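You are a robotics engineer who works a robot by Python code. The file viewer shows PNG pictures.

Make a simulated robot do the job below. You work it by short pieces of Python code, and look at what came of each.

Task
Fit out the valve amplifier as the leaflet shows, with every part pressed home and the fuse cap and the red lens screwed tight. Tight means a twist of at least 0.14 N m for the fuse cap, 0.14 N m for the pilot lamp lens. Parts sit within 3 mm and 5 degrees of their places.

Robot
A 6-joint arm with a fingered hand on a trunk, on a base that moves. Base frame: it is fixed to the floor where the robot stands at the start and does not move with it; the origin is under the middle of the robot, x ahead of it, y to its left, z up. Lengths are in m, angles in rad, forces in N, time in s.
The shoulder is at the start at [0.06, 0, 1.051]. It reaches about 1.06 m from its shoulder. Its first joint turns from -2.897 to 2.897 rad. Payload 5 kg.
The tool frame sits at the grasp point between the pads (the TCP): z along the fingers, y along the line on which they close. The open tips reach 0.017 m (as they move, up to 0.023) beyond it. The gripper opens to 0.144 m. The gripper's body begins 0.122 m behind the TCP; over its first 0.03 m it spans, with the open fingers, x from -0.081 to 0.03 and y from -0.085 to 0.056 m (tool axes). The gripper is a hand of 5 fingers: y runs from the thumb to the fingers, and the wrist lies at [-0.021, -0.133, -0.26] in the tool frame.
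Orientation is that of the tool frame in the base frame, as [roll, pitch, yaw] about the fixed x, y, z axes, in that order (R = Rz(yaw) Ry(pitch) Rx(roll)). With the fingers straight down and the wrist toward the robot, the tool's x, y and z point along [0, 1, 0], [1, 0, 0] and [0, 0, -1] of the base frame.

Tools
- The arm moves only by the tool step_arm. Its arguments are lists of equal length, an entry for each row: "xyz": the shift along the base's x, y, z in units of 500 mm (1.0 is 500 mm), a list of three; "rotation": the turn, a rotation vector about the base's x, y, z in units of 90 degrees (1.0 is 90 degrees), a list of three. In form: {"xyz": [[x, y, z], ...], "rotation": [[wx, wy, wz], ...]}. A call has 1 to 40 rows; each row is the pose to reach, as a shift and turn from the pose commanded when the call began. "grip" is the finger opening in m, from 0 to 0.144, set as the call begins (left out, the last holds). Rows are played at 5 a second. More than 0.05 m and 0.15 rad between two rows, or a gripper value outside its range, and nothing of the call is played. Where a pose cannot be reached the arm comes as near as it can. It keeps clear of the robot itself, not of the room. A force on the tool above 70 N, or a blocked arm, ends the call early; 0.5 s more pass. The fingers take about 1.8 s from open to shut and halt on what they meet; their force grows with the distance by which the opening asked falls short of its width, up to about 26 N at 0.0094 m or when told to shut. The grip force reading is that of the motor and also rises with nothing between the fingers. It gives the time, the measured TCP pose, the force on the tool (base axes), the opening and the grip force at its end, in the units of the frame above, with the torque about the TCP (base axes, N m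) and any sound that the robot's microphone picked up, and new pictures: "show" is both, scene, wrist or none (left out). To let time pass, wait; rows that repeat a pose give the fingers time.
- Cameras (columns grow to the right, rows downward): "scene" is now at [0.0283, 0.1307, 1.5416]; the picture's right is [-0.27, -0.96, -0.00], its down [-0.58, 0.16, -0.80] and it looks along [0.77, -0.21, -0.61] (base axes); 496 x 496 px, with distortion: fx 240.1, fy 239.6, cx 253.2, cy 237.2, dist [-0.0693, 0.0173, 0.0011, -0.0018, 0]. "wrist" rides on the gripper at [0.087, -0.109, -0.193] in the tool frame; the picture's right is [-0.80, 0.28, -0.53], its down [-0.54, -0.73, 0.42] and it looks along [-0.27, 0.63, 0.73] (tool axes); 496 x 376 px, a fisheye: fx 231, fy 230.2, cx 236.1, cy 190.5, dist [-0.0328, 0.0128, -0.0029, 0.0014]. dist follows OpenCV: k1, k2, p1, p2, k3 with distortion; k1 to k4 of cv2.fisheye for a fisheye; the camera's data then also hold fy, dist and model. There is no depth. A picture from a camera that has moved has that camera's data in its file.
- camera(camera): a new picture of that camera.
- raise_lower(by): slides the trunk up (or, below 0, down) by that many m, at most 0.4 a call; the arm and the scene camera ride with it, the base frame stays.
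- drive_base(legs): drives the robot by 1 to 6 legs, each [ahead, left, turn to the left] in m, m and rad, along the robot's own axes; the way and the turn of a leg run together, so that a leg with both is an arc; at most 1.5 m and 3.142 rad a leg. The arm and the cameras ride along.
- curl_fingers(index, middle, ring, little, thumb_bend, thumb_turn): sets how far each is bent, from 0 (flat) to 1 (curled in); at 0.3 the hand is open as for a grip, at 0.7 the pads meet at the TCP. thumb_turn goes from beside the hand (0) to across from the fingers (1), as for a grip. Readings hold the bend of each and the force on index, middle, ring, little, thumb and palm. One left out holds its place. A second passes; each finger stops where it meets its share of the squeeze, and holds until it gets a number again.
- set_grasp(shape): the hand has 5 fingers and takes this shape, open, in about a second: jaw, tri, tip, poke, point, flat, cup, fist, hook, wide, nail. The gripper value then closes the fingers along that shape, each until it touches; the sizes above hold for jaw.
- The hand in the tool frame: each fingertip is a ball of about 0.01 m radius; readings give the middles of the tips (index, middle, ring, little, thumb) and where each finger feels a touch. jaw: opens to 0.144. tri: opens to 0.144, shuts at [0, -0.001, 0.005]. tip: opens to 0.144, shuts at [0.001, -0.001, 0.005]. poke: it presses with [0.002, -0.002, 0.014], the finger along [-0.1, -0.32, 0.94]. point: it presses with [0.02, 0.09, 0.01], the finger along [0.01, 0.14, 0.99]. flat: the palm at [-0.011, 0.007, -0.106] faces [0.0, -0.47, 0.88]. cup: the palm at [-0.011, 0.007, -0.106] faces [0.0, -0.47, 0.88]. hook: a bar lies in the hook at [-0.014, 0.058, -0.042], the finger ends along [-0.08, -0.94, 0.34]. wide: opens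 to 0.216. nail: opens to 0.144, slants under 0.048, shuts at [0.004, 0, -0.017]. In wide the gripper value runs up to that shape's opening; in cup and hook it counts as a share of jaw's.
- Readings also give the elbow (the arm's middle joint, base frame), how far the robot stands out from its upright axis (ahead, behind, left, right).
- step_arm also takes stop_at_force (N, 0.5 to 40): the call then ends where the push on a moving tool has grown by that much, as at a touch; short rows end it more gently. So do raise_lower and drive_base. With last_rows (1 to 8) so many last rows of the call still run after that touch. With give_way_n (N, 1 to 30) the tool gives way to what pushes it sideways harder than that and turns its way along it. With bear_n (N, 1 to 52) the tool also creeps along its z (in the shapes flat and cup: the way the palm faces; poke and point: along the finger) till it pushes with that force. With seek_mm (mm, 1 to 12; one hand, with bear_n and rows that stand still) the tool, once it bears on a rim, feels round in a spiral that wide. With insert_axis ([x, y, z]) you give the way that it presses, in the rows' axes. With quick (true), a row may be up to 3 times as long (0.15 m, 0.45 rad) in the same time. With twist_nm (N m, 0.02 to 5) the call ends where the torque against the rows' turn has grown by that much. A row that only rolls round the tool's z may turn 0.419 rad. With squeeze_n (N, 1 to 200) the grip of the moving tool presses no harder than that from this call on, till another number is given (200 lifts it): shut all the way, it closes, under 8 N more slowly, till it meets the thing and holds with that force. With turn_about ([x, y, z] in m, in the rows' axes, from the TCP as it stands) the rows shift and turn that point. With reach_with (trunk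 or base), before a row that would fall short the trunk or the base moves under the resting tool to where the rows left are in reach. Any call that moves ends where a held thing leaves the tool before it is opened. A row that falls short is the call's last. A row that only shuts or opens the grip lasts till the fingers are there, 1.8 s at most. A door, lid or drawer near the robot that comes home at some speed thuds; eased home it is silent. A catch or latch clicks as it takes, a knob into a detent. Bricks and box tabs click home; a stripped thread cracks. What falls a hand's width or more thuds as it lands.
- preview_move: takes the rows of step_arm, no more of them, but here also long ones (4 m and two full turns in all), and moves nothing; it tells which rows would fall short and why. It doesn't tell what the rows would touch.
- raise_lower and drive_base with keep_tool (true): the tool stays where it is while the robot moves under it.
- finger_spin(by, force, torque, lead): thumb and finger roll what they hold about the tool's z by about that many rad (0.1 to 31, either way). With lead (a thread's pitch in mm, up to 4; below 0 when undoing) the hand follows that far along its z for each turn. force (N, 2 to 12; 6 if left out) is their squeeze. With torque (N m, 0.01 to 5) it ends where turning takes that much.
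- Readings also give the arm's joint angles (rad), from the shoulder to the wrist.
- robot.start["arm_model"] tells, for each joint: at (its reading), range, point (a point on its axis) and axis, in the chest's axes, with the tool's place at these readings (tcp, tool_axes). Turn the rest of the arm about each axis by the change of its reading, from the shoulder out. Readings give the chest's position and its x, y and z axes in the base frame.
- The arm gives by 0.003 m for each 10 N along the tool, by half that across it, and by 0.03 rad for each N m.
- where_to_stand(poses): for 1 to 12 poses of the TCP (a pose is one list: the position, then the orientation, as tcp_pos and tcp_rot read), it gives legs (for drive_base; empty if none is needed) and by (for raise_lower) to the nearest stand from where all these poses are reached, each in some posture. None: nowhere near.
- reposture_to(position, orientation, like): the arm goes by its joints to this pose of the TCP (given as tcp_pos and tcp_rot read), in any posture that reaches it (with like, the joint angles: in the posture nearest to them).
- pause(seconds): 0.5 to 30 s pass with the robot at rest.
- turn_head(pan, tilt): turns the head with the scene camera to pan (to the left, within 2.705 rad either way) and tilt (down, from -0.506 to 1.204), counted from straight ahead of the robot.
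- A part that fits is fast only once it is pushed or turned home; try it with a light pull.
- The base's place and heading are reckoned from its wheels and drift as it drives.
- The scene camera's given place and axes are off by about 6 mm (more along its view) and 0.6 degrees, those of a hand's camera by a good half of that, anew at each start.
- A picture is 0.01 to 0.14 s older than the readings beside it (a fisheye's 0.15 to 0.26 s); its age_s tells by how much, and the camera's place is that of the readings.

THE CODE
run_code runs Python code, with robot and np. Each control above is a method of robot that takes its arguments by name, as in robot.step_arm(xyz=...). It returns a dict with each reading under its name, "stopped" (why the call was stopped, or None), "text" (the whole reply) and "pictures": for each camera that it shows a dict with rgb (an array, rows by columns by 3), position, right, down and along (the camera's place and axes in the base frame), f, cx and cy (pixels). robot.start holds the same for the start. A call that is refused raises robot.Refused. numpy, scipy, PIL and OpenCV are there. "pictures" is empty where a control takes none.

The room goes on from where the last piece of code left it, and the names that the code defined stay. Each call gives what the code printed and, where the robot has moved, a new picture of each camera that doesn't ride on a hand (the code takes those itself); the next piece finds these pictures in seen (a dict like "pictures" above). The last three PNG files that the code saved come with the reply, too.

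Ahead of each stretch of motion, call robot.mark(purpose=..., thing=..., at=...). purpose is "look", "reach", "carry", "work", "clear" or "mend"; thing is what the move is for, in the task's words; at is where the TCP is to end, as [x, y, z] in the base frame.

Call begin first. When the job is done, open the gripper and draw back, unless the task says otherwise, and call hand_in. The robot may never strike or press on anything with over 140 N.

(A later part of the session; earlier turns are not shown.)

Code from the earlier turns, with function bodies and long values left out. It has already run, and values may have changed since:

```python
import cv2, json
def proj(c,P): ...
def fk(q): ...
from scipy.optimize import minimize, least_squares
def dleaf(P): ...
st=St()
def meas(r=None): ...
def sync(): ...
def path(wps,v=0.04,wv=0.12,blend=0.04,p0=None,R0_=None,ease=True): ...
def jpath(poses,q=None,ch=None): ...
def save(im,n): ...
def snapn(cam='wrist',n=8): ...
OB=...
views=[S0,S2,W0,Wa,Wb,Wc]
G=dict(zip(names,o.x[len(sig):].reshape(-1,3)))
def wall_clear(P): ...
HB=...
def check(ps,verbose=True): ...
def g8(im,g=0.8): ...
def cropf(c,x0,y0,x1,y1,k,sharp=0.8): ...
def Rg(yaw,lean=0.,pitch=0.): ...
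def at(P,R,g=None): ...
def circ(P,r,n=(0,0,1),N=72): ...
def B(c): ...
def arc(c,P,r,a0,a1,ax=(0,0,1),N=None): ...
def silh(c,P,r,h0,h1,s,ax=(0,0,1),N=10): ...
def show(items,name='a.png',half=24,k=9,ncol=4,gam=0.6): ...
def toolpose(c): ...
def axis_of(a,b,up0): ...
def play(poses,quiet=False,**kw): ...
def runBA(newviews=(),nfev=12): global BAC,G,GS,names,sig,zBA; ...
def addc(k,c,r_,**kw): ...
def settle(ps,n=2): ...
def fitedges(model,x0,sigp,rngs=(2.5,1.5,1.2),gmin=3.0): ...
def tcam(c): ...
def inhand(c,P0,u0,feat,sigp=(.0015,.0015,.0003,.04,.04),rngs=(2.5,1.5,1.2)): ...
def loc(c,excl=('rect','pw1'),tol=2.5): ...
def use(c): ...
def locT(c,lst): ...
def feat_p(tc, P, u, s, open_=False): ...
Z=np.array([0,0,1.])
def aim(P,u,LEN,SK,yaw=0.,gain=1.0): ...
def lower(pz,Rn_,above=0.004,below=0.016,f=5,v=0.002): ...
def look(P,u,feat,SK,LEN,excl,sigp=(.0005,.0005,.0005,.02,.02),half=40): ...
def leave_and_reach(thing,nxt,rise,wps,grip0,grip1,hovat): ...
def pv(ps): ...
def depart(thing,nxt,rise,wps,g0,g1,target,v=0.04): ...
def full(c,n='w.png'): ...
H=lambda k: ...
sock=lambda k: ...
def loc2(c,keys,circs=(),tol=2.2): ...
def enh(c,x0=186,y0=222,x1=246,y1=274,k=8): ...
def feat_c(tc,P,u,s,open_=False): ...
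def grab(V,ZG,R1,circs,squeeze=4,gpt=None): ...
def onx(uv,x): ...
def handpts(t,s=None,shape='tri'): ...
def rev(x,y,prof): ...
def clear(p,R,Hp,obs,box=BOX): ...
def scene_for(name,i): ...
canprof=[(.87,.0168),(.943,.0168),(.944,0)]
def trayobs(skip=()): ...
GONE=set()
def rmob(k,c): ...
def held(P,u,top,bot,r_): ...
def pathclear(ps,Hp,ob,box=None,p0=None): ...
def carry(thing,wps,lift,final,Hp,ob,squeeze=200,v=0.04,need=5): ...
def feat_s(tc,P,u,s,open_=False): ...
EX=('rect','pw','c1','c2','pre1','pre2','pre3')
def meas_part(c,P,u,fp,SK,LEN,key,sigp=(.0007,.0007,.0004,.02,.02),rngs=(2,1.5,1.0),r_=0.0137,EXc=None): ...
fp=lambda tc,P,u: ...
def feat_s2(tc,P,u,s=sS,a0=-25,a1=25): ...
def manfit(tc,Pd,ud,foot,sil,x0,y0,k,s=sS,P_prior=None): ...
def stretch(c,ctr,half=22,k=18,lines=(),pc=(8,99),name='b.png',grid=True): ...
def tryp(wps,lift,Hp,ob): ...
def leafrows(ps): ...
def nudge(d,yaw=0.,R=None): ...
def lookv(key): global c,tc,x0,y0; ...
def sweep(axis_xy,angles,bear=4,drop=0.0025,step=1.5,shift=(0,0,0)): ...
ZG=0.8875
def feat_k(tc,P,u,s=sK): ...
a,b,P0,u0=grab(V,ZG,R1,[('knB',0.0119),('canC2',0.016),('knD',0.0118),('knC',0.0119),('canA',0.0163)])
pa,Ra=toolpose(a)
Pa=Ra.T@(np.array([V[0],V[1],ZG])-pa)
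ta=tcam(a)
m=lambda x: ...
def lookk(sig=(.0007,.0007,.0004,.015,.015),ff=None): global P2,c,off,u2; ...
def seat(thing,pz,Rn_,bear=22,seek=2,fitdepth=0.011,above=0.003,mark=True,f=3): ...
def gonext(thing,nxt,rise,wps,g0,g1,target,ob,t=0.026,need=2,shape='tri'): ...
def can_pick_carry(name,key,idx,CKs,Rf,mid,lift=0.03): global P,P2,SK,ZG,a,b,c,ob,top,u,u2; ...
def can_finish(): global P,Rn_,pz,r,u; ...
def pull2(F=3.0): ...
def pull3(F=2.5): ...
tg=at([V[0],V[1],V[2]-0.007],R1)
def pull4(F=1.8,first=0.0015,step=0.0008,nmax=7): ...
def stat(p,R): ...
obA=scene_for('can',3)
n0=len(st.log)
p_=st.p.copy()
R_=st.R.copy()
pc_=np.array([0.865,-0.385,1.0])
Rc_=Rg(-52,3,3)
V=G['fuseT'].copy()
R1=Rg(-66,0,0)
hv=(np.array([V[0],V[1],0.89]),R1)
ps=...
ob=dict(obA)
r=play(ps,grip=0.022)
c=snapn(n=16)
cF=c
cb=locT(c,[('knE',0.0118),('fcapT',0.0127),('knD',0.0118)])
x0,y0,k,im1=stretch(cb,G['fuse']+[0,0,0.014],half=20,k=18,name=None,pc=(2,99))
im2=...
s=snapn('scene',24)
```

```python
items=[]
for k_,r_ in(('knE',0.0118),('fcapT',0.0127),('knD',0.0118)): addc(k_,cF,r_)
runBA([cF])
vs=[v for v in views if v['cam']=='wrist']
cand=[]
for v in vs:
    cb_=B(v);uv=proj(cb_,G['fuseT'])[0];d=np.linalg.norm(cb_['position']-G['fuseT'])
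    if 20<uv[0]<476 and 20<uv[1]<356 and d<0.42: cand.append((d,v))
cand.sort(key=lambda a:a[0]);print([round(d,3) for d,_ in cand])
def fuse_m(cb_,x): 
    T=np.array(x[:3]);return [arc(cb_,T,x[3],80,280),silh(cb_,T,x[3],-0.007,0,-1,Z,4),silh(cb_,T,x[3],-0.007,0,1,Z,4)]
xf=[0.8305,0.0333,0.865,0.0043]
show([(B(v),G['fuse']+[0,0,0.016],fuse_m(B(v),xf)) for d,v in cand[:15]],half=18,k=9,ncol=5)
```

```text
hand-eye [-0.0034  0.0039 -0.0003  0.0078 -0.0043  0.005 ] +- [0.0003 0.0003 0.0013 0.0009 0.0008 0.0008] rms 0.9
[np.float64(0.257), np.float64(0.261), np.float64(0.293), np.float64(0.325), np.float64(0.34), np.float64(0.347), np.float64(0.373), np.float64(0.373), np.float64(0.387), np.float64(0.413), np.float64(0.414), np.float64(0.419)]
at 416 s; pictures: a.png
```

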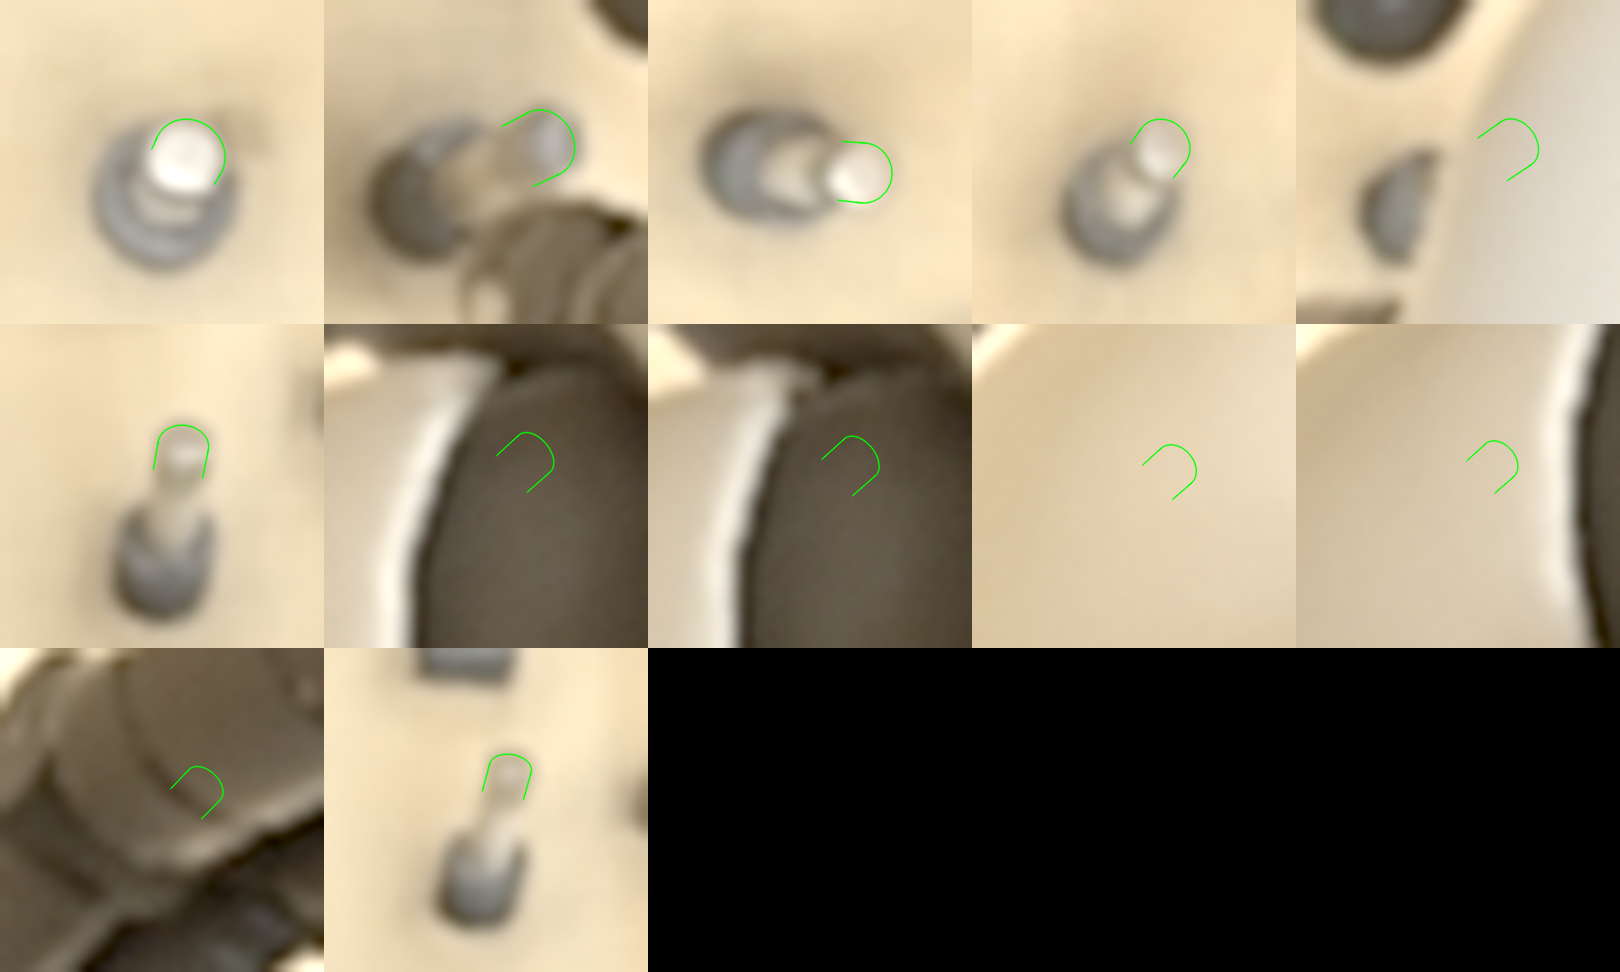

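```python
good=[cand[i][1] for i in(0,1,2,3,5)]
x,e=fitedges(lambda x:[(B(v),q) for v in good for q in fuse_m(B(v),x)],xf,[.001,.001,.002,.0005],rngs=(1.5,1.2,1.0));print(x,e)
FT=np.array([x[0],x[1],x[2]]);assert np.linalg.norm(FT-xf[:3])<0.002
use(cF);gt=np.array([0.0005,-0.0005,0.0052]);ZG=FT[2]-0.0048
CF=[('knE',0.0118),('fcapT',0.0127)]
robot.mark(purpose='reach',thing='fuse',at=list(map(float,at([FT[0],FT[1],ZG],R1,gt)[0])))
tg=at([FT[0],FT[1],ZG],R1,gt)
r=play(settle(path([(tg[0]+[0,0,0.016],R1),tg],v=0.015,blend=0.006),2));a=snapn(n=12);locT(a,CF)
pa,Ra=toolpose(a);Pa=Ra.T@(np.array([FT[0],FT[1],ZG])-pa);print(Pa,pa,meas()[0])
def feat_f(tc,P,u,top=0.0048,r_=0.0043,bot=0.03,full_=True):
    o=[arc(tc,P+top*u,r_,80,280,u),silh(tc,P,r_,-0.002,top,-1,u,4)]
    if full_: o+=[silh(tc,P,r_,-bot+0.001,-0.004,-1,u,8),arc(tc,P-bot*u,r_,-80,40,u)]
    return o
ta=tcam(a);x0,y0,k,im1=stretch(ta,Pa+[0,0,0.008],half=22,k=16,name=None,pc=(2,99));im2=stretch(ta,Pa+[0,0,0.008],half=22,k=16,name=None,pc=(2,99),lines=feat_f(ta,Pa,Ra.T@Z))[3];save(np.hstack([im1,im2]),'a.png')
```

```text
[0.8296 0.0327 0.8672 0.0039] [0.0001 0.0001 0.0003 0.0001]
Traceback (most recent call last):
  File "code150", line 3, in <module>
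    FT=np.array([x[0],x[1],x[2]]);assert np.linalg.norm(FT-xf[:3])<0.002
                                         ^^^^^^^^^^^^^^^^^^^^^^^^^^^^^^^
AssertionError
at 416 s; pictures: none, as the robot has not moved
```

```python
show([(B(v),G['fuse']+[0,0,0.024],[(q,(255,0,0)) for q in fuse_m(B(v),xf)]+fuse_m(B(v),x)) for v in good]+[(B(v),G['fuse']+[0,0,0.024],[]) for v in good],half=11,k=15,ncol=5,gam=1.0)
for v in good: print((B(v)['position']-FT).round(3))
```

```text
[-0.049 -0.031  0.245]
[0.033 0.134 0.217]
[-0.123  0.037  0.257]
[-0.134  0.015  0.29 ]
[-0.213  0.087  0.253]
at 416 s; pictures: a.png
```

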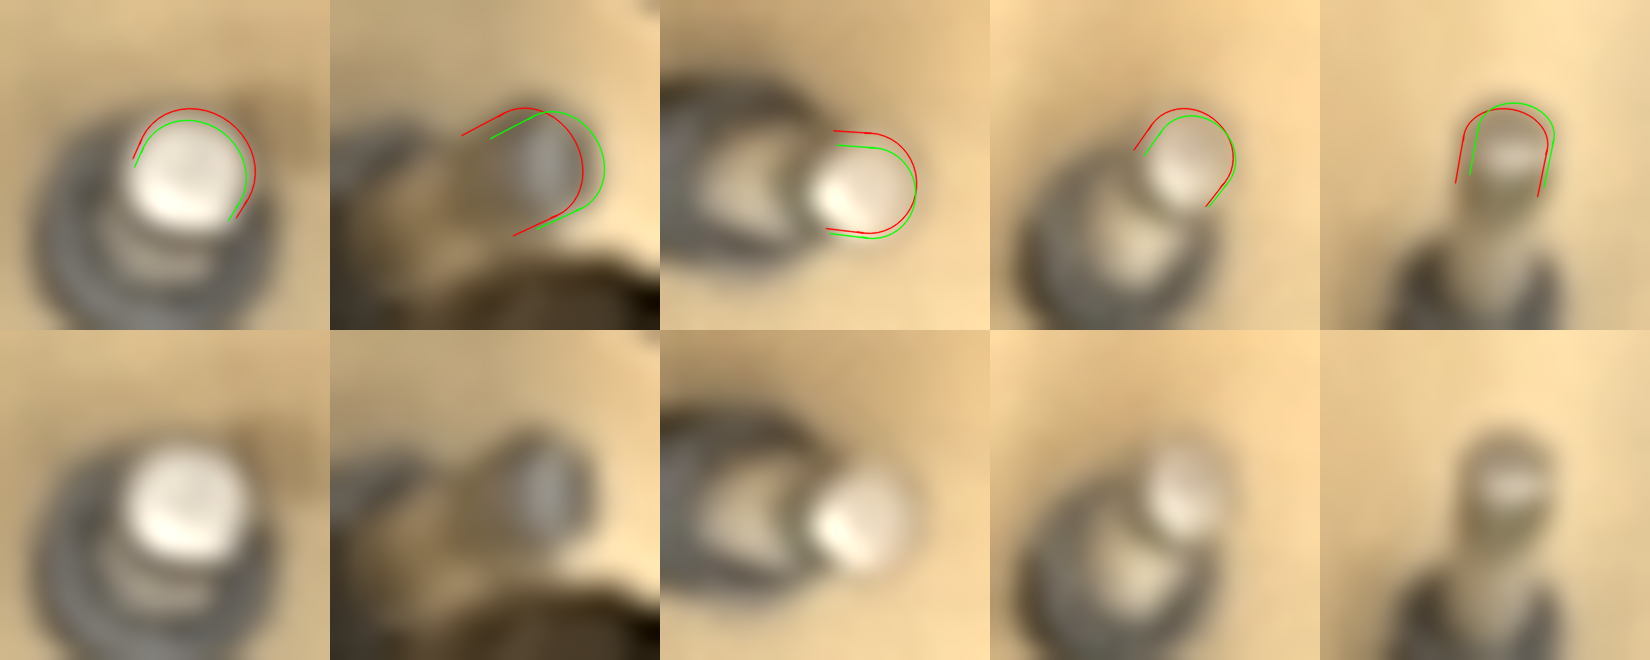

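```python
FT=np.array([0.8304,0.0329,0.8657])
use(cF);gt=np.array([0.0005,-0.0005,0.0052]);ZG=FT[2]-0.0048
CF=[('knE',0.0118),('fcapT',0.0127)]
robot.mark(purpose='reach',thing='fuse',at=list(map(float,at([FT[0],FT[1],ZG],R1,gt)[0])))
tg=at([FT[0],FT[1],ZG],R1,gt)
r=play(settle(path([(tg[0]+[0,0,0.016],R1),tg],v=0.015,blend=0.006),2));a=snapn(n=12);locT(a,CF)
pa,Ra=toolpose(a);Pa=Ra.T@(np.array([FT[0],FT[1],ZG])-pa);print(Pa,pa,meas()[0])
def feat_f(tc,P,u,top=0.0048,r_=0.0043,bot=0.031,full_=True):
    o=[arc(tc,P+top*u,r_,80,280,u),silh(tc,P,r_,-0.002,top,-1,u,4)]
    if full_: o+=[silh(tc,P,r_,-bot+0.001,-0.004,-1,u,8),arc(tc,P-bot*u,r_,-80,40,u)]
    return o
ta=tcam(a);x0,y0,k,im1=stretch(ta,Pa+[0,0,0.008],half=22,k=16,name=None,pc=(2,99));im2=stretch(ta,Pa+[0,0,0.008],half=22,k=16,name=None,pc=(2,99),lines=feat_f(ta,Pa,Ra.T@Z))[3];save(np.hstack([im1,im2]),'a.png')
```

```text
stopped: None | time_s=417.5 tcp_pos=[0.8325, 0.0298, 0.8669] tcp_rot=[-3.139, 0.001, 0.423] force=[-0.2, 0.6, -0.5] mean force=[0.36, -0.35, -0.11] wrist_torque=[0.0, 0.03, 0.02] width=0.021 gripper_force=0.0 finger forces=[0.0, 0.1, 0.0, 0.0, 0.0, 0.0]
locT [0.16 0.12] [-0.0003  0.0001 -0.0005  0.0001  0.0003 -0.0006]
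[ 0.0003 -0.002   0.0054] [0.8309 0.0309 0.8663] [0.8325 0.0298 0.8669]
at 418 s; pictures: scene, a.png
```

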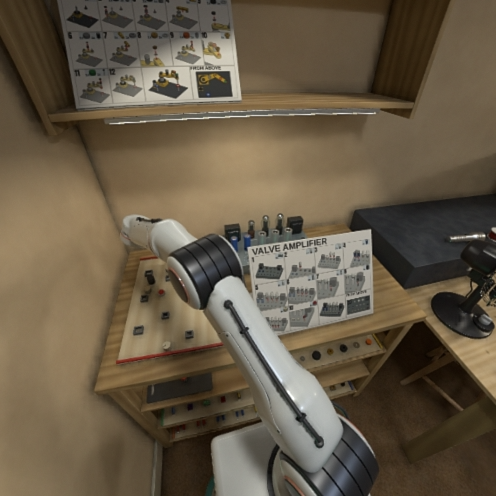

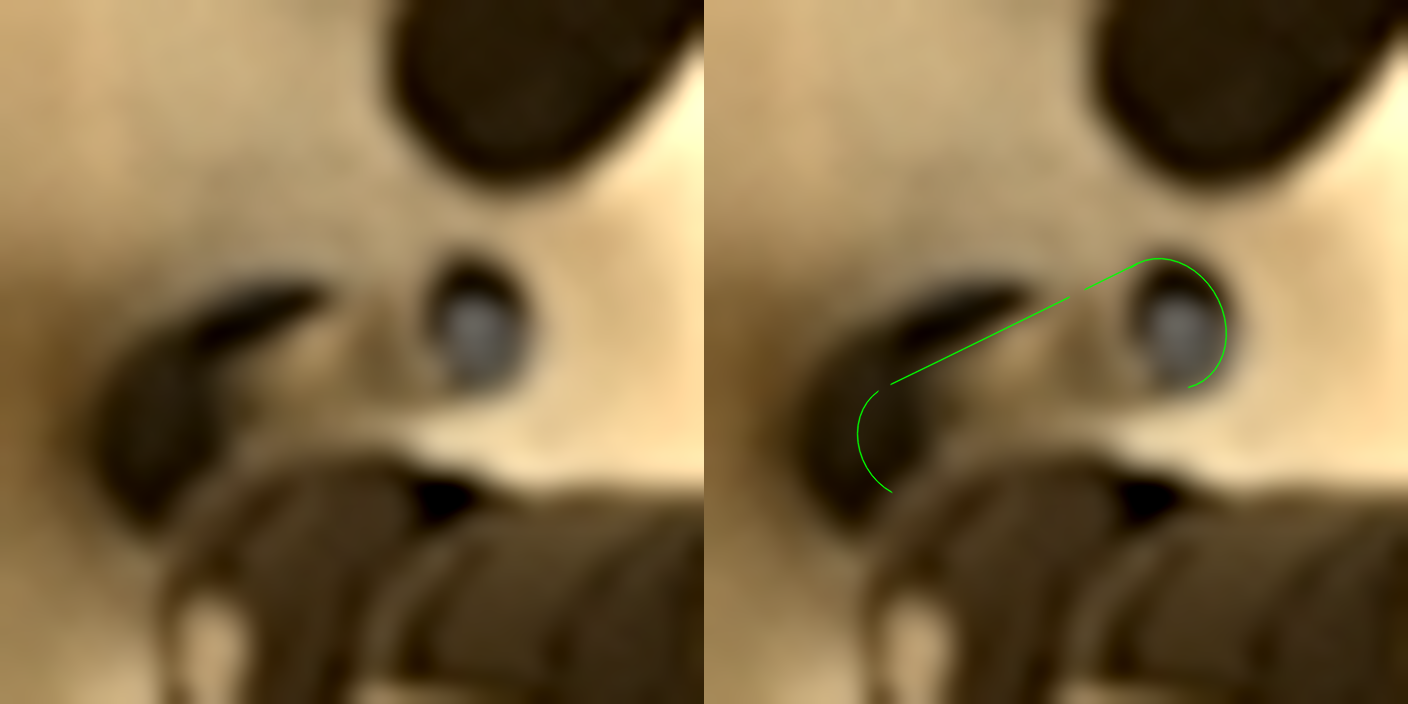

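```python
r=play([(st.p,st.R)]*2,grip=0.0,squeeze_n=3);print(r['fingertips'],r['touch'])
b=snapn(n=12);locT(b,CF);tb=tcam(b)
P,u,e,it=inhand(b,Pa,Ra.T@Z,lambda tc,P,u:feat_f(tc,P,u,full_=False)+[silh(tc,P,0.0043,-0.02,-0.008,-1,u,5)],sigp=(.001,.001,.0003,.03,.03),rngs=(1.5,1.2,1));print(P,u,e)
x0,y0,k,im1=stretch(tb,Pa+[0,0,0.008],half=22,k=16,name=None,pc=(2,99));im2=stretch(tb,Pa+[0,0,0.008],half=22,k=16,name=None,pc=(2,99),lines=feat_f(tb,P,u))[3];save(np.hstack([im1,im2]),'a.png')
```

```text
stopped: None | time_s=419.0 tcp_pos=[0.8321, 0.0302, 0.867] tcp_rot=[-3.139, 0.001, 0.423] force=[0.3, 0.1, 1.6] mean force=[0.11, -0.22, 0.46] wrist_torque=[0.01, 0.04, -0.02] width=0.0035 gripper_force=3.4 finger forces=[3.7, 0.0, 0.0, 0.1, 4.1, 0.0]
    touch : [[0.0008, 0.0051, 0.0056], None, None, None, [0.0006, -0.0054, 0.0055]]
[[0.0012, 0.0136, 0.0056], [-0.012, -0.0049, -0.0739], [-0.0353, -0.0092, -0.0856], [-0.0515, -0.0093, -0.093], [-0.0002, -0.0146, 0.0048]] [[0.0008, 0.0051, 0.0056], None, None, None, [0.0006, -0.0054, 0.0055]]
locT [0.14 0.1 ] [-0.0003  0.     -0.0005  0.      0.0003 -0.0005]
[-0.0006  0.      0.0053] [-0.0339 -0.0276 -0.999 ] [0.0002 0.0003 0.0003 0.0242 0.0217]
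at 419 s; pictures: scene, a.png
```

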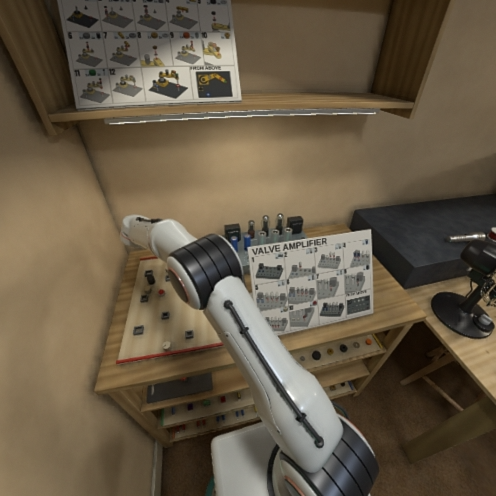

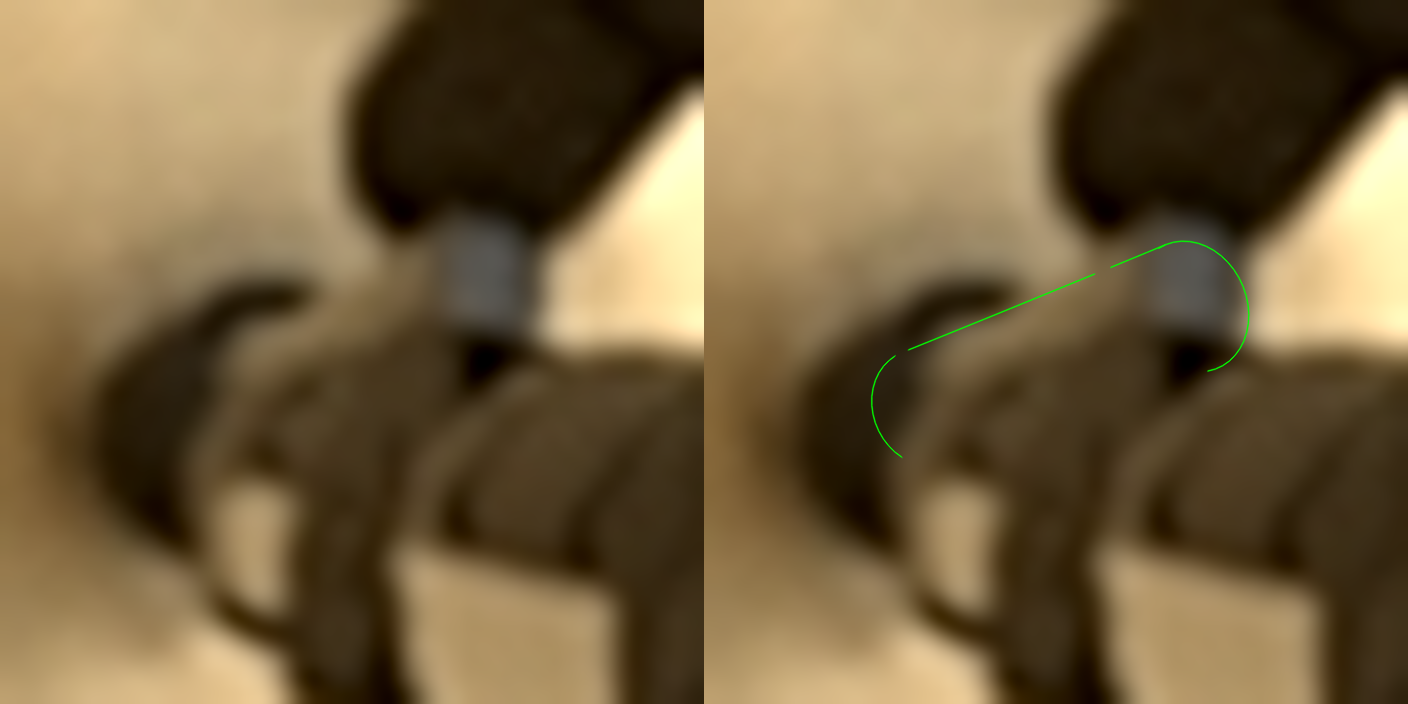

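```python
allv=[v for v in views if v['cam']=='wrist']
def cands(Pt,dmax=0.55):
    o=[]
    for v in allv:
        cb_=B(v);uv=proj(cb_,Pt)[0];d=np.linalg.norm(cb_['position']-Pt)
        if not(15<uv[0]<481 and 15<uv[1]<361 and d<dmax): continue
        x_,y_=uv*3
        poly=np.array([(640,660),(740,490),(880,400),(960,390),(1370,660),(1470,640),(1250,1128),(1200,1000),(1130,970),(1030,780),(790,890),(620,820)],np.float32)
        if cv2.pointPolygonTest(poly,(float(x_),float(y_)),False)>0: continue
        o.append((d,v))
    o.sort(key=lambda a:a[0]);return o
ch_=cands(G['fuseH']);print([(round(d,3),(B(v)['position']-G['fuseH']).round(2)) for d,v in ch_],G['fuseH'],GS['fuseH'])
def cyl(cb_,T,r_,h): return [circ(T,r_),silh(cb_,T,r_,-h,0,-1,Z,4),silh(cb_,T,r_,-h,0,1,Z,4),arc(cb_,T-[0,0,h],r_,-90,90)]
show([(B(v),G['fuseH']-[0,0,0.01],cyl(B(v),G['fuseH'],0.0085,0.02)) for d,v in ch_[:10]],half=16,k=10,ncol=5)
```

```text
[(np.float64(0.33), array([0.02, 0.19, 0.27])), (np.float64(0.374), array([0.03, 0.26, 0.27])), (np.float64(0.424), array([0.04, 0.34, 0.25])), (np.float64(0.486), array([0.09, 0.4 , 0.26]))] [ 0.8657 -0.4686  0.8936] [0.5877 1.6935 2.2128]
at 419 s; pictures: a.png
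```

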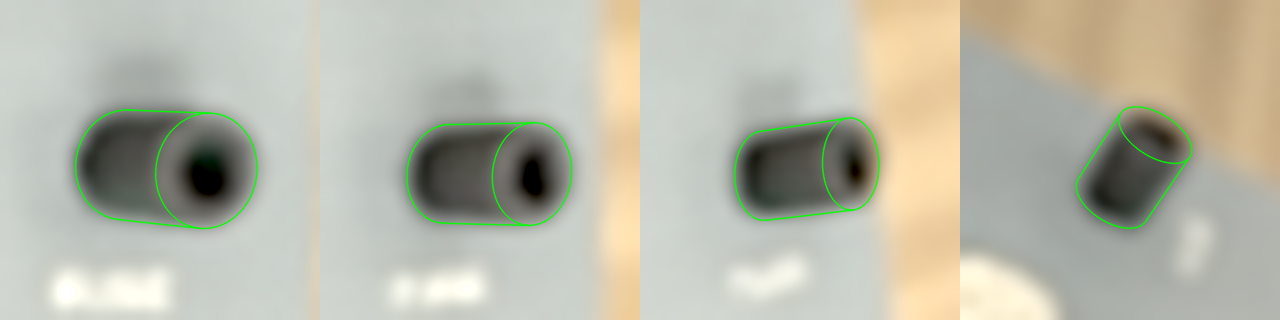

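```python
use(b);light=np.array(st.r['fingertips'])
P=np.array([0.0005,-0.0002,0.0054]);u=np.array([0,0,-1.]);LENF=0.0315
SK=G['fuseH'].copy();Rf=Rg(-66,0,0);pz=SK-Rf@(P-LENF*u)
GONE.add('fuse') if isinstance(GONE,set) else GONE.append('fuse')
ob=dict(obA);ob.update(trayobs())
Hp=np.r_[handpts(0.014,0.015,'tip'),held(P,u,0.005,0.028,0.0043)]
wps=[(np.array((0.815,-0.07,0.955)),Rf),(np.array((0.805,-0.30,0.975)),Rf),(pz+[-0.035,0.0,0.035],Rf),(pz+[0,0,0.018],Rf),(pz+[0,0,0.005],Rf)]
r=carry('fuse',wps,0.035,pz-[0,0,0.019],Hp,ob,squeeze=14);print(r['touch'])
c=snapn(n=16);loc(c,EX);use(c);tc=tcam(c);full(c)
def T_(Q): return (np.atleast_2d(Q)-st.p)@st.R
def lookf(half=24,k=16):
    global x0,y0
    hl=[T_(q) for q in cyl(B(c),SK,0.0085,0.02)]
    x0,y0,k,im1=stretch(tc,P+[0,0,0.02],half=half,k=k,name=None,pc=(2,99));im2=stretch(tc,P+[0,0,0.02],half=half,k=k,name=None,pc=(2,99),lines=feat_f(tc,P,u,bot=LENF)+hl)[3];save(np.hstack([im1,im2]),'a.png')
    print(x0,y0,k,'off',((SK-(st.p+st.R@(P-LENF*u)))*1e3).round(1),st.R@u,st.p,meas()[0])
lookf()
```

```text
clearance (np.float64(20.1), 'knC', 0)
n=21 leaf 0.084 wall 0.106 shelf 0.110 ikerr 0.0000 dqmax 0.10 qend [ 0.29  0.73  0.    1.17 -0.91  1.05  0.89] ['every row is in reach']
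stopped: None | time_s=424.1 tcp_pos=[0.8661, -0.4674, 0.9368] tcp_rot=[3.138, 0.001, 0.415] force=[-0.1, 0.2, -0.3] mean force=[0.12, -0.02, -0.09] wrist_torque=[-0.04, 0.02, -0.02] width=0.0034 gripper_force=14.3 finger forces=[14.6, 0.0, 0.1, 0.0, 14.7, 0.0]
    touch : [[0.0011, 0.0051, 0.0053], None, None, None, [-0.0002, -0.0057, 0.0056]]
[[0.0018, 0.0117, 0.0067], [-0.0114, -0.0024, -0.083], [-0.0355, -0.0059, -0.0932], [-0.0533, -0.0079, -0.1], [0.0, -0.0128, 0.0032]]
[[0.0011, 0.0051, 0.0053], None, None, None, [-0.0002, -0.0057, 0.0056]]
loc 17 res 0.17 [ 0.0003 -0.0009 -0.0005 -0.0009 -0.0003 -0.0002]
192 220 16 off [-0.8 -0.4 -5.4] [0.0005 0.0048 1.    ] [ 0.8661 -0.4684  0.9359] [ 0.8661 -0.4674  0.9368]
at 424 s; pictures: scene, w.png, a.png
```

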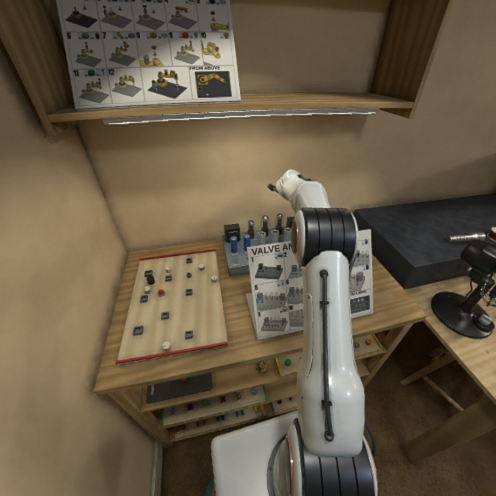

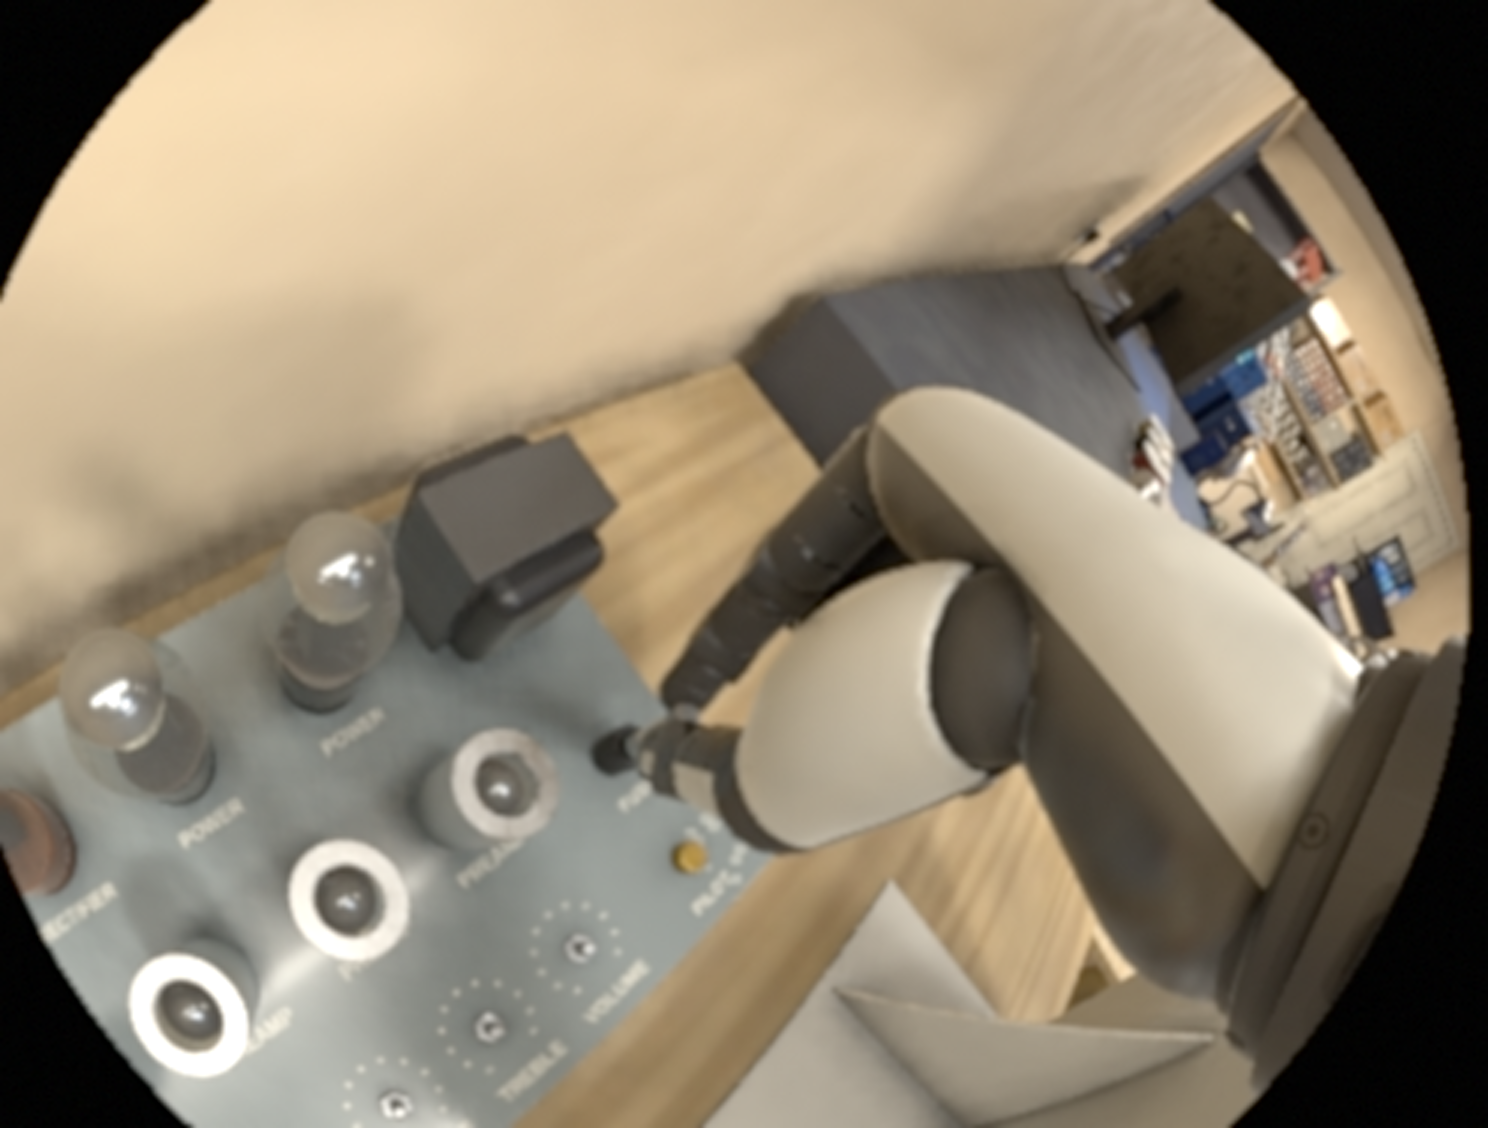

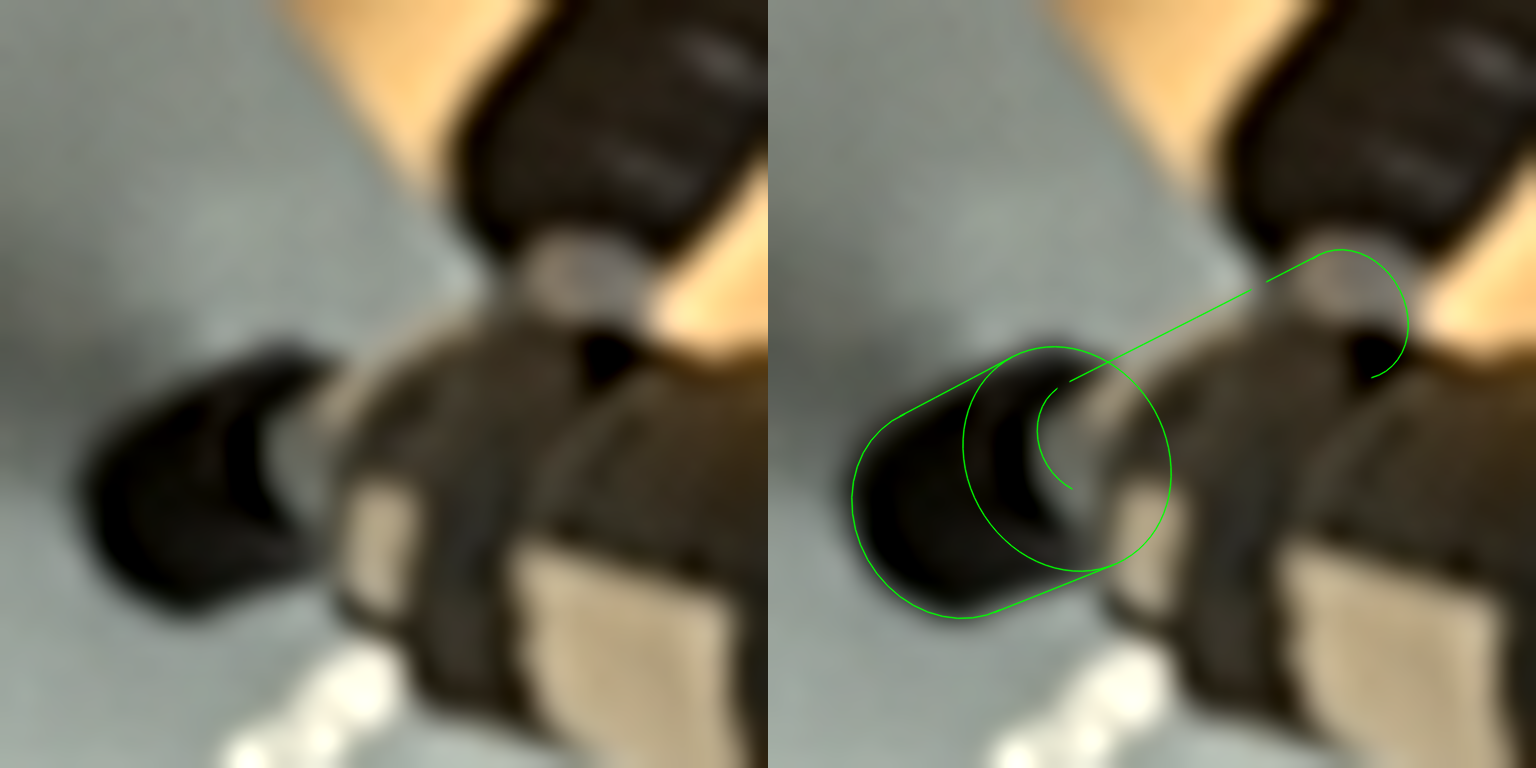

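```python
def px(L,k): return np.array([[x0+(X+.5)/k-.5,y0+(Y+.5)/k-.5] for X,Y in L])
def ldist(Q,L):
    L=np.concatenate([np.linspace(L[i],L[i+1],10) for i in range(len(L)-1)]);i=np.argmin(np.linalg.norm(L[None]-Q[:,None],axis=2),1).clip(1,len(L)-2)
    d=L[np.minimum(i+3,len(L)-1)]-L[np.maximum(i-3,0)];n=np.c_[d[:,1],-d[:,0]];n/=np.linalg.norm(n,axis=1)[:,None];return ((Q-L[i])*n).sum(1)
def fusefit(topc,bot,k=16):
    def res(x):
        P_=P+x[:3];u_=axis_of(x[3],x[4],u)
        return np.r_[(proj(tc,P_+0.0048*u_)[0]-px([topc],k)[0])/0.3,ldist(px(bot,k),proj(tc,arc(tc,P_-LENF*u_,0.0043,-120,120,u_)))/0.3,x/[.0007,.0007,.0007,.1,.1]]
    o=least_squares(res,np.zeros(5),x_scale=[.001,.001,.001,.03,.03]);print(o.fun.round(1));return P+o.x[:3],axis_of(o.x[3],o.x[4],u)
P,u=fusefit((583,287),[(285,400),(260,445),(272,490),(305,520)]);print(P,u);lookf()
```

```text
[ 0.   0.7 -1.1  0.5  0.1 -1.2  0.8  1.3 -0.4  1.  -0.1]
[0.0011 0.0007 0.0051] [ 0.0058  0.0988 -0.9951]
192 219 16 off [-0.3 -2.6 -5.8] [ 0.0457 -0.0833  0.9955] [ 0.8661 -0.4684  0.9359] [ 0.8661 -0.4674  0.9368]
at 424 s; pictures: a.png
```

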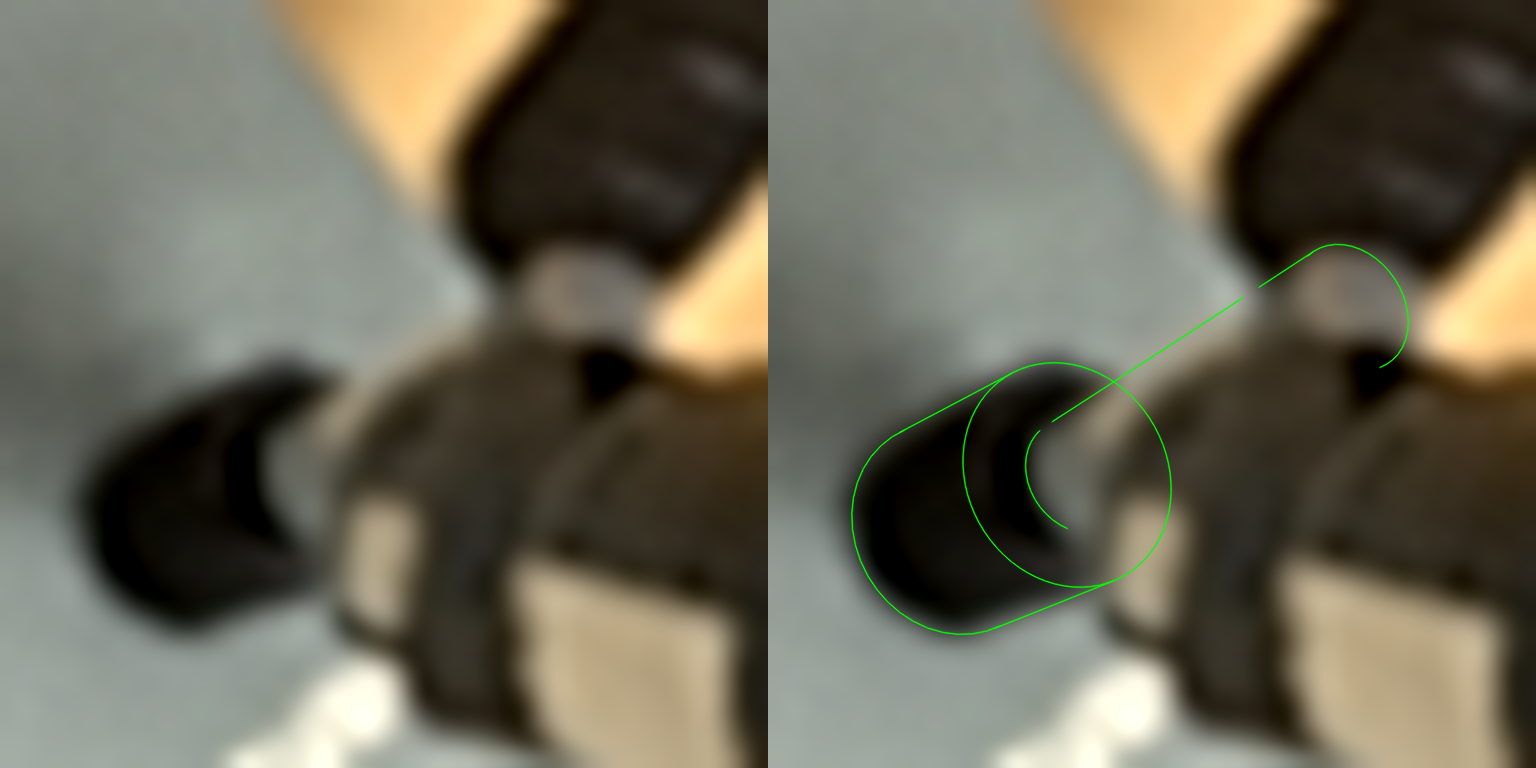

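```python
pz,Rn_=aim(P,u,LENF,SK,gain=0.9);print(pz,clear(pz-[0,0,0.02],Rn_,handpts(0.02,0.021,'tip'),obA),stat(pz-[0,0,0.02],Rn_))
robot.mark(purpose='carry',thing='fuse',at=list(map(float,pz-[0,0,0.019])))
r=play(settle(path([(pz+[0,0,0.002],Rn_)],v=0.005,wv=0.04,ease=False),2))
c=snapn(n=16);loc(c,EX);use(c);tc=tcam(c);lookf()
```

```text
[ 0.8643 -0.4683  0.9301] (np.float64(0.017650801235043326), 'pre3') (64, 120, np.float64(0.0), array([-1.06,  0.94,  1.13]))
stopped: None | time_s=425.3 tcp_pos=[0.8648, -0.4685, 0.9323] tcp_rot=[3.056, -0.003, 0.42] force=[-0.3, 0.1, -0.2] mean force=[0.0, 0.2, 0.45] wrist_torque=[0.0, 0.02, 0.01] width=0.0038 gripper_force=14.1 finger forces=[14.4, 0.1, 0.0, 0.0, 14.4, 0.1]
    touch : [[0.0011, 0.005, 0.0049], None, None, None, [0.0002, -0.005, 0.0048]]
loc 15 res 0.1 [ 0.0002  0.0006 -0.      0.0006 -0.0001 -0.0004]
192 219 16 off [-0.4 -1.  -1.9] [ 0.0073 -0.0102  0.9999] [ 0.8648 -0.4673  0.9321] [ 0.8648 -0.4685  0.9323]
at 425 s; pictures: scene, a.png
```

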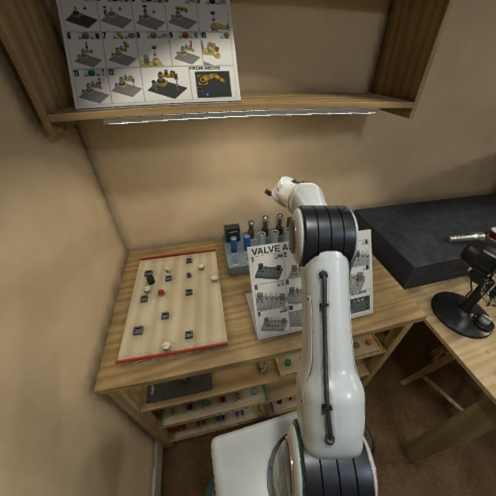

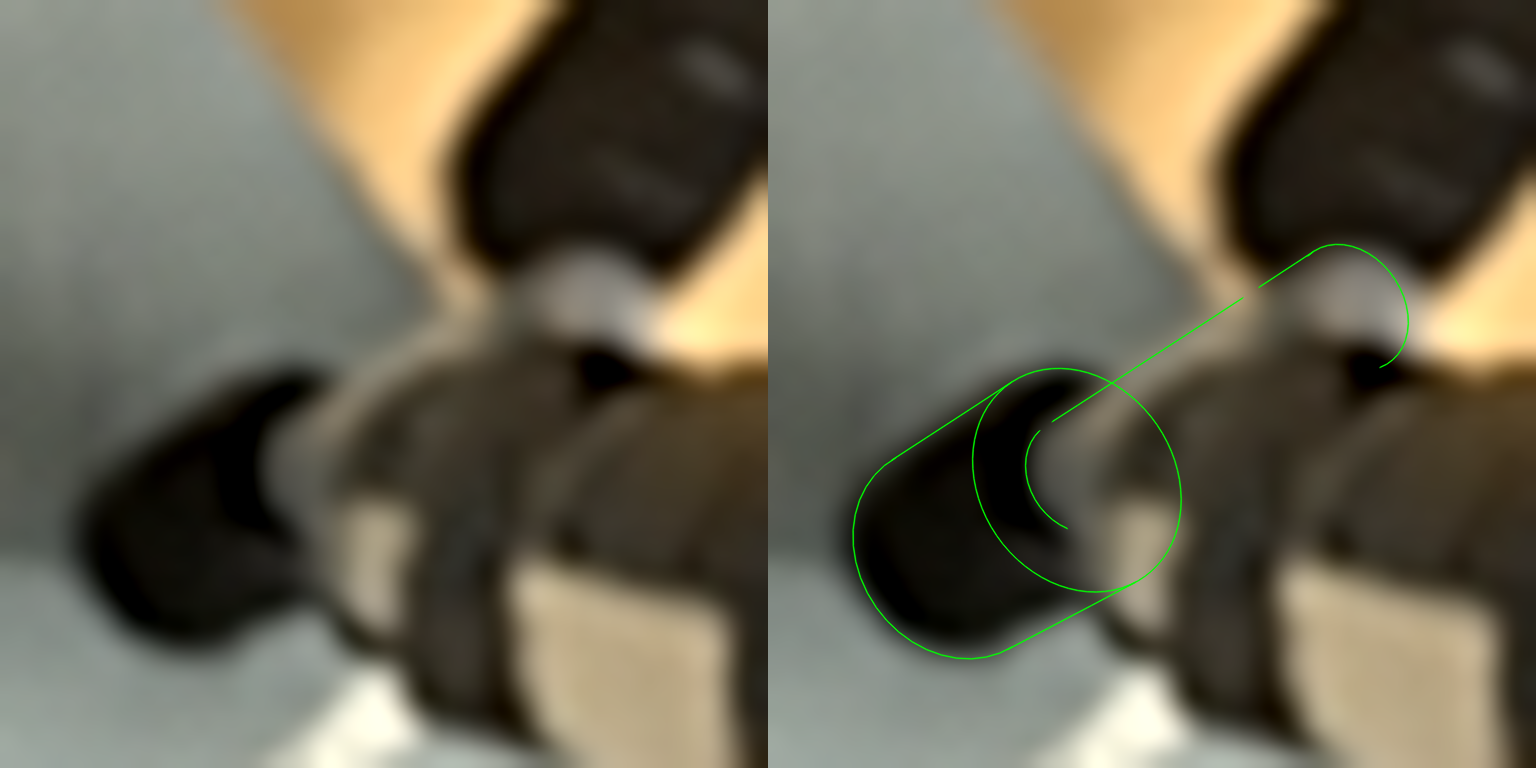

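```python
pz=st.p+[-0.0002,-0.0006,-0.0019];Rn_=st.R.copy()
robot.mark(purpose='work',thing='fuse',at=list(map(float,pz-[0,0,0.019])))
r=lower(pz,Rn_,above=0.001,below=0.026,f=4,v=0.0018);print(r['touch'])
c=snapn(n=16);loc(c,EX);use(c);tc=tcam(c);lookf()
```

```text
stopped: stopped in row 16: the force on the tool changed by as much as was asked; the commanded pose now lies on the row's line, as far along as the tool got | time_s=429.0 tcp_pos=[0.8643, -0.469, 0.9098] tcp_rot=[3.058, -0.003, 0.42] force=[-0.2, 0.6, 1.1] wrist_torque=[0.03, -0.01, 0.0] width=0.0038 gripper_force=14.2 finger forces=[14.9, 0.1, 0.0, 0.0, 15.5, 0.0]
    touch : [[0.0016, 0.0043, 0.0052], None, None, None, [0.0008, -0.0043, 0.0049]]
depth mm 20.4 side [-0.3 -1.1]
[[0.0016, 0.0043, 0.0052], None, None, None, [0.0008, -0.0043, 0.0049]]
loc 13 res 0.11 [ 0.0008  0.0002 -0.0003  0.0001 -0.0006 -0.0006]
192 219 16 off [-0.6  0.2 20.5] [ 0.0072 -0.0117  0.9999] [ 0.865  -0.4686  0.9096] [ 0.8643 -0.469   0.9098]
at 429 s; pictures: scene, a.png
```

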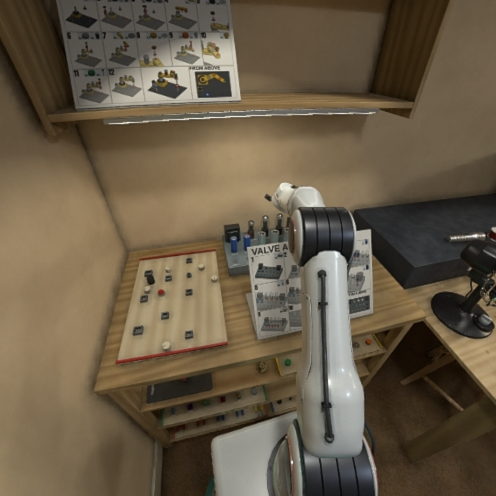

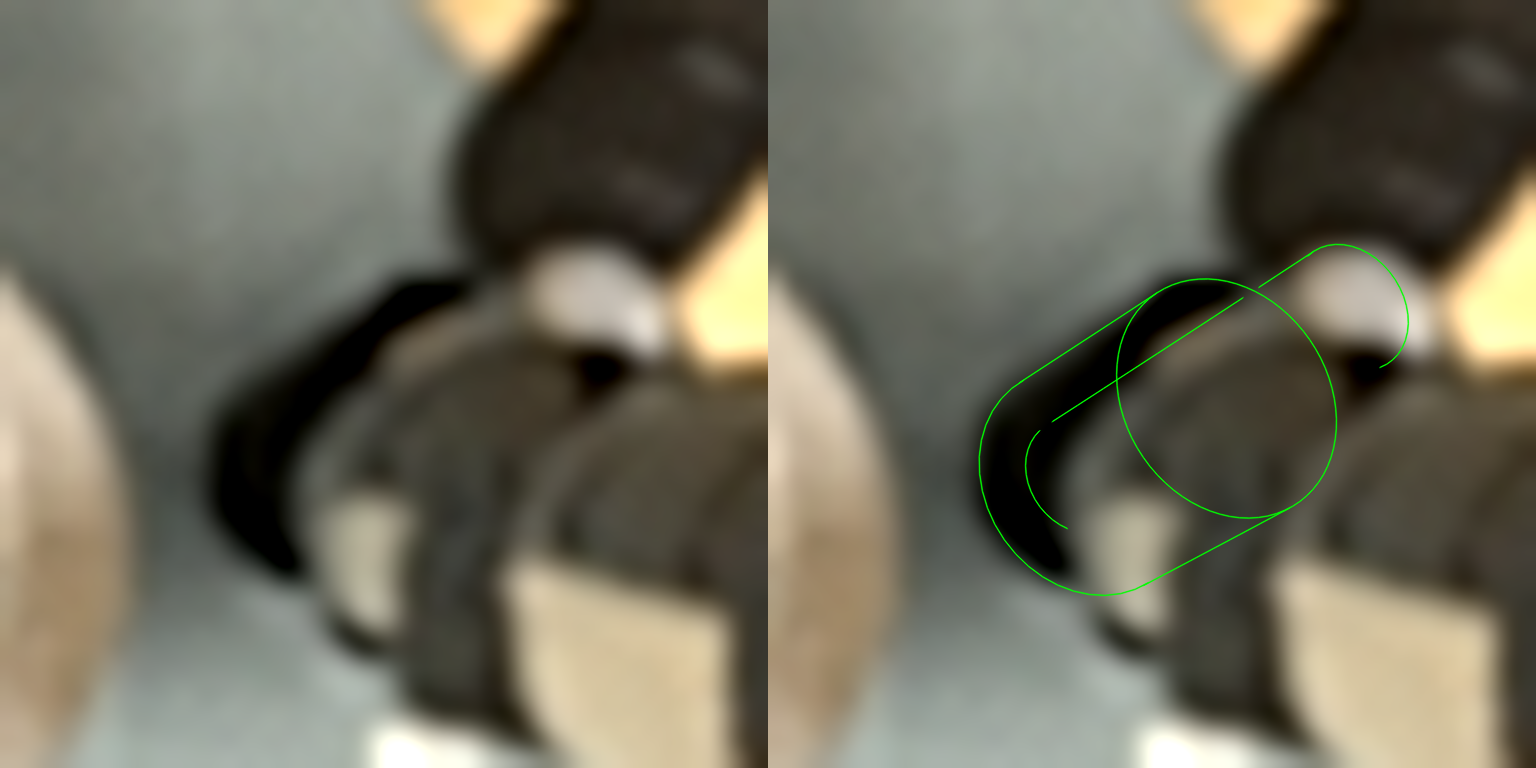

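```python
sync();r=play([(st.p-[0,0,0.0015*k],st.R) for k in range(1,9)],stop_at_force=10);print(r['touch'],r.get('heard'))
c=snapn(n=16);loc(c,EX);use(c);tc=tcam(c);lookf()
```

```text
stopped: stopped in row 7: the force on the tool changed by as much as was asked; the commanded pose now lies on the row's line, as far along as the tool got | time_s=430.8 tcp_pos=[0.8653, -0.4693, 0.9091] tcp_rot=[3.053, -0.007, 0.417] force=[-0.6, 0.8, 2.5] wrist_torque=[0.01, -0.03, -0.02] width=0.0039 gripper_force=14.5 finger forces=[15.0, 0.1, 0.1, 0.1, 16.2, 0.1]
    touch : [[0.0012, 0.0058, 0.0049], None, None, None, [0.0001, -0.0054, 0.0049]]
[[0.0012, 0.0058, 0.0049], None, None, None, [0.0001, -0.0054, 0.0049]] None
loc 13 res 0.11 [ 0.0008  0.0003  0.0002  0.0001 -0.0004 -0.0008]
192 219 16 off [-1.2  0.2 21.2] [ 0.0037 -0.0101  0.9999] [ 0.8655 -0.4686  0.9089] [ 0.8653 -0.4693  0.9091]
at 431 s; pictures: scene, a.png
```

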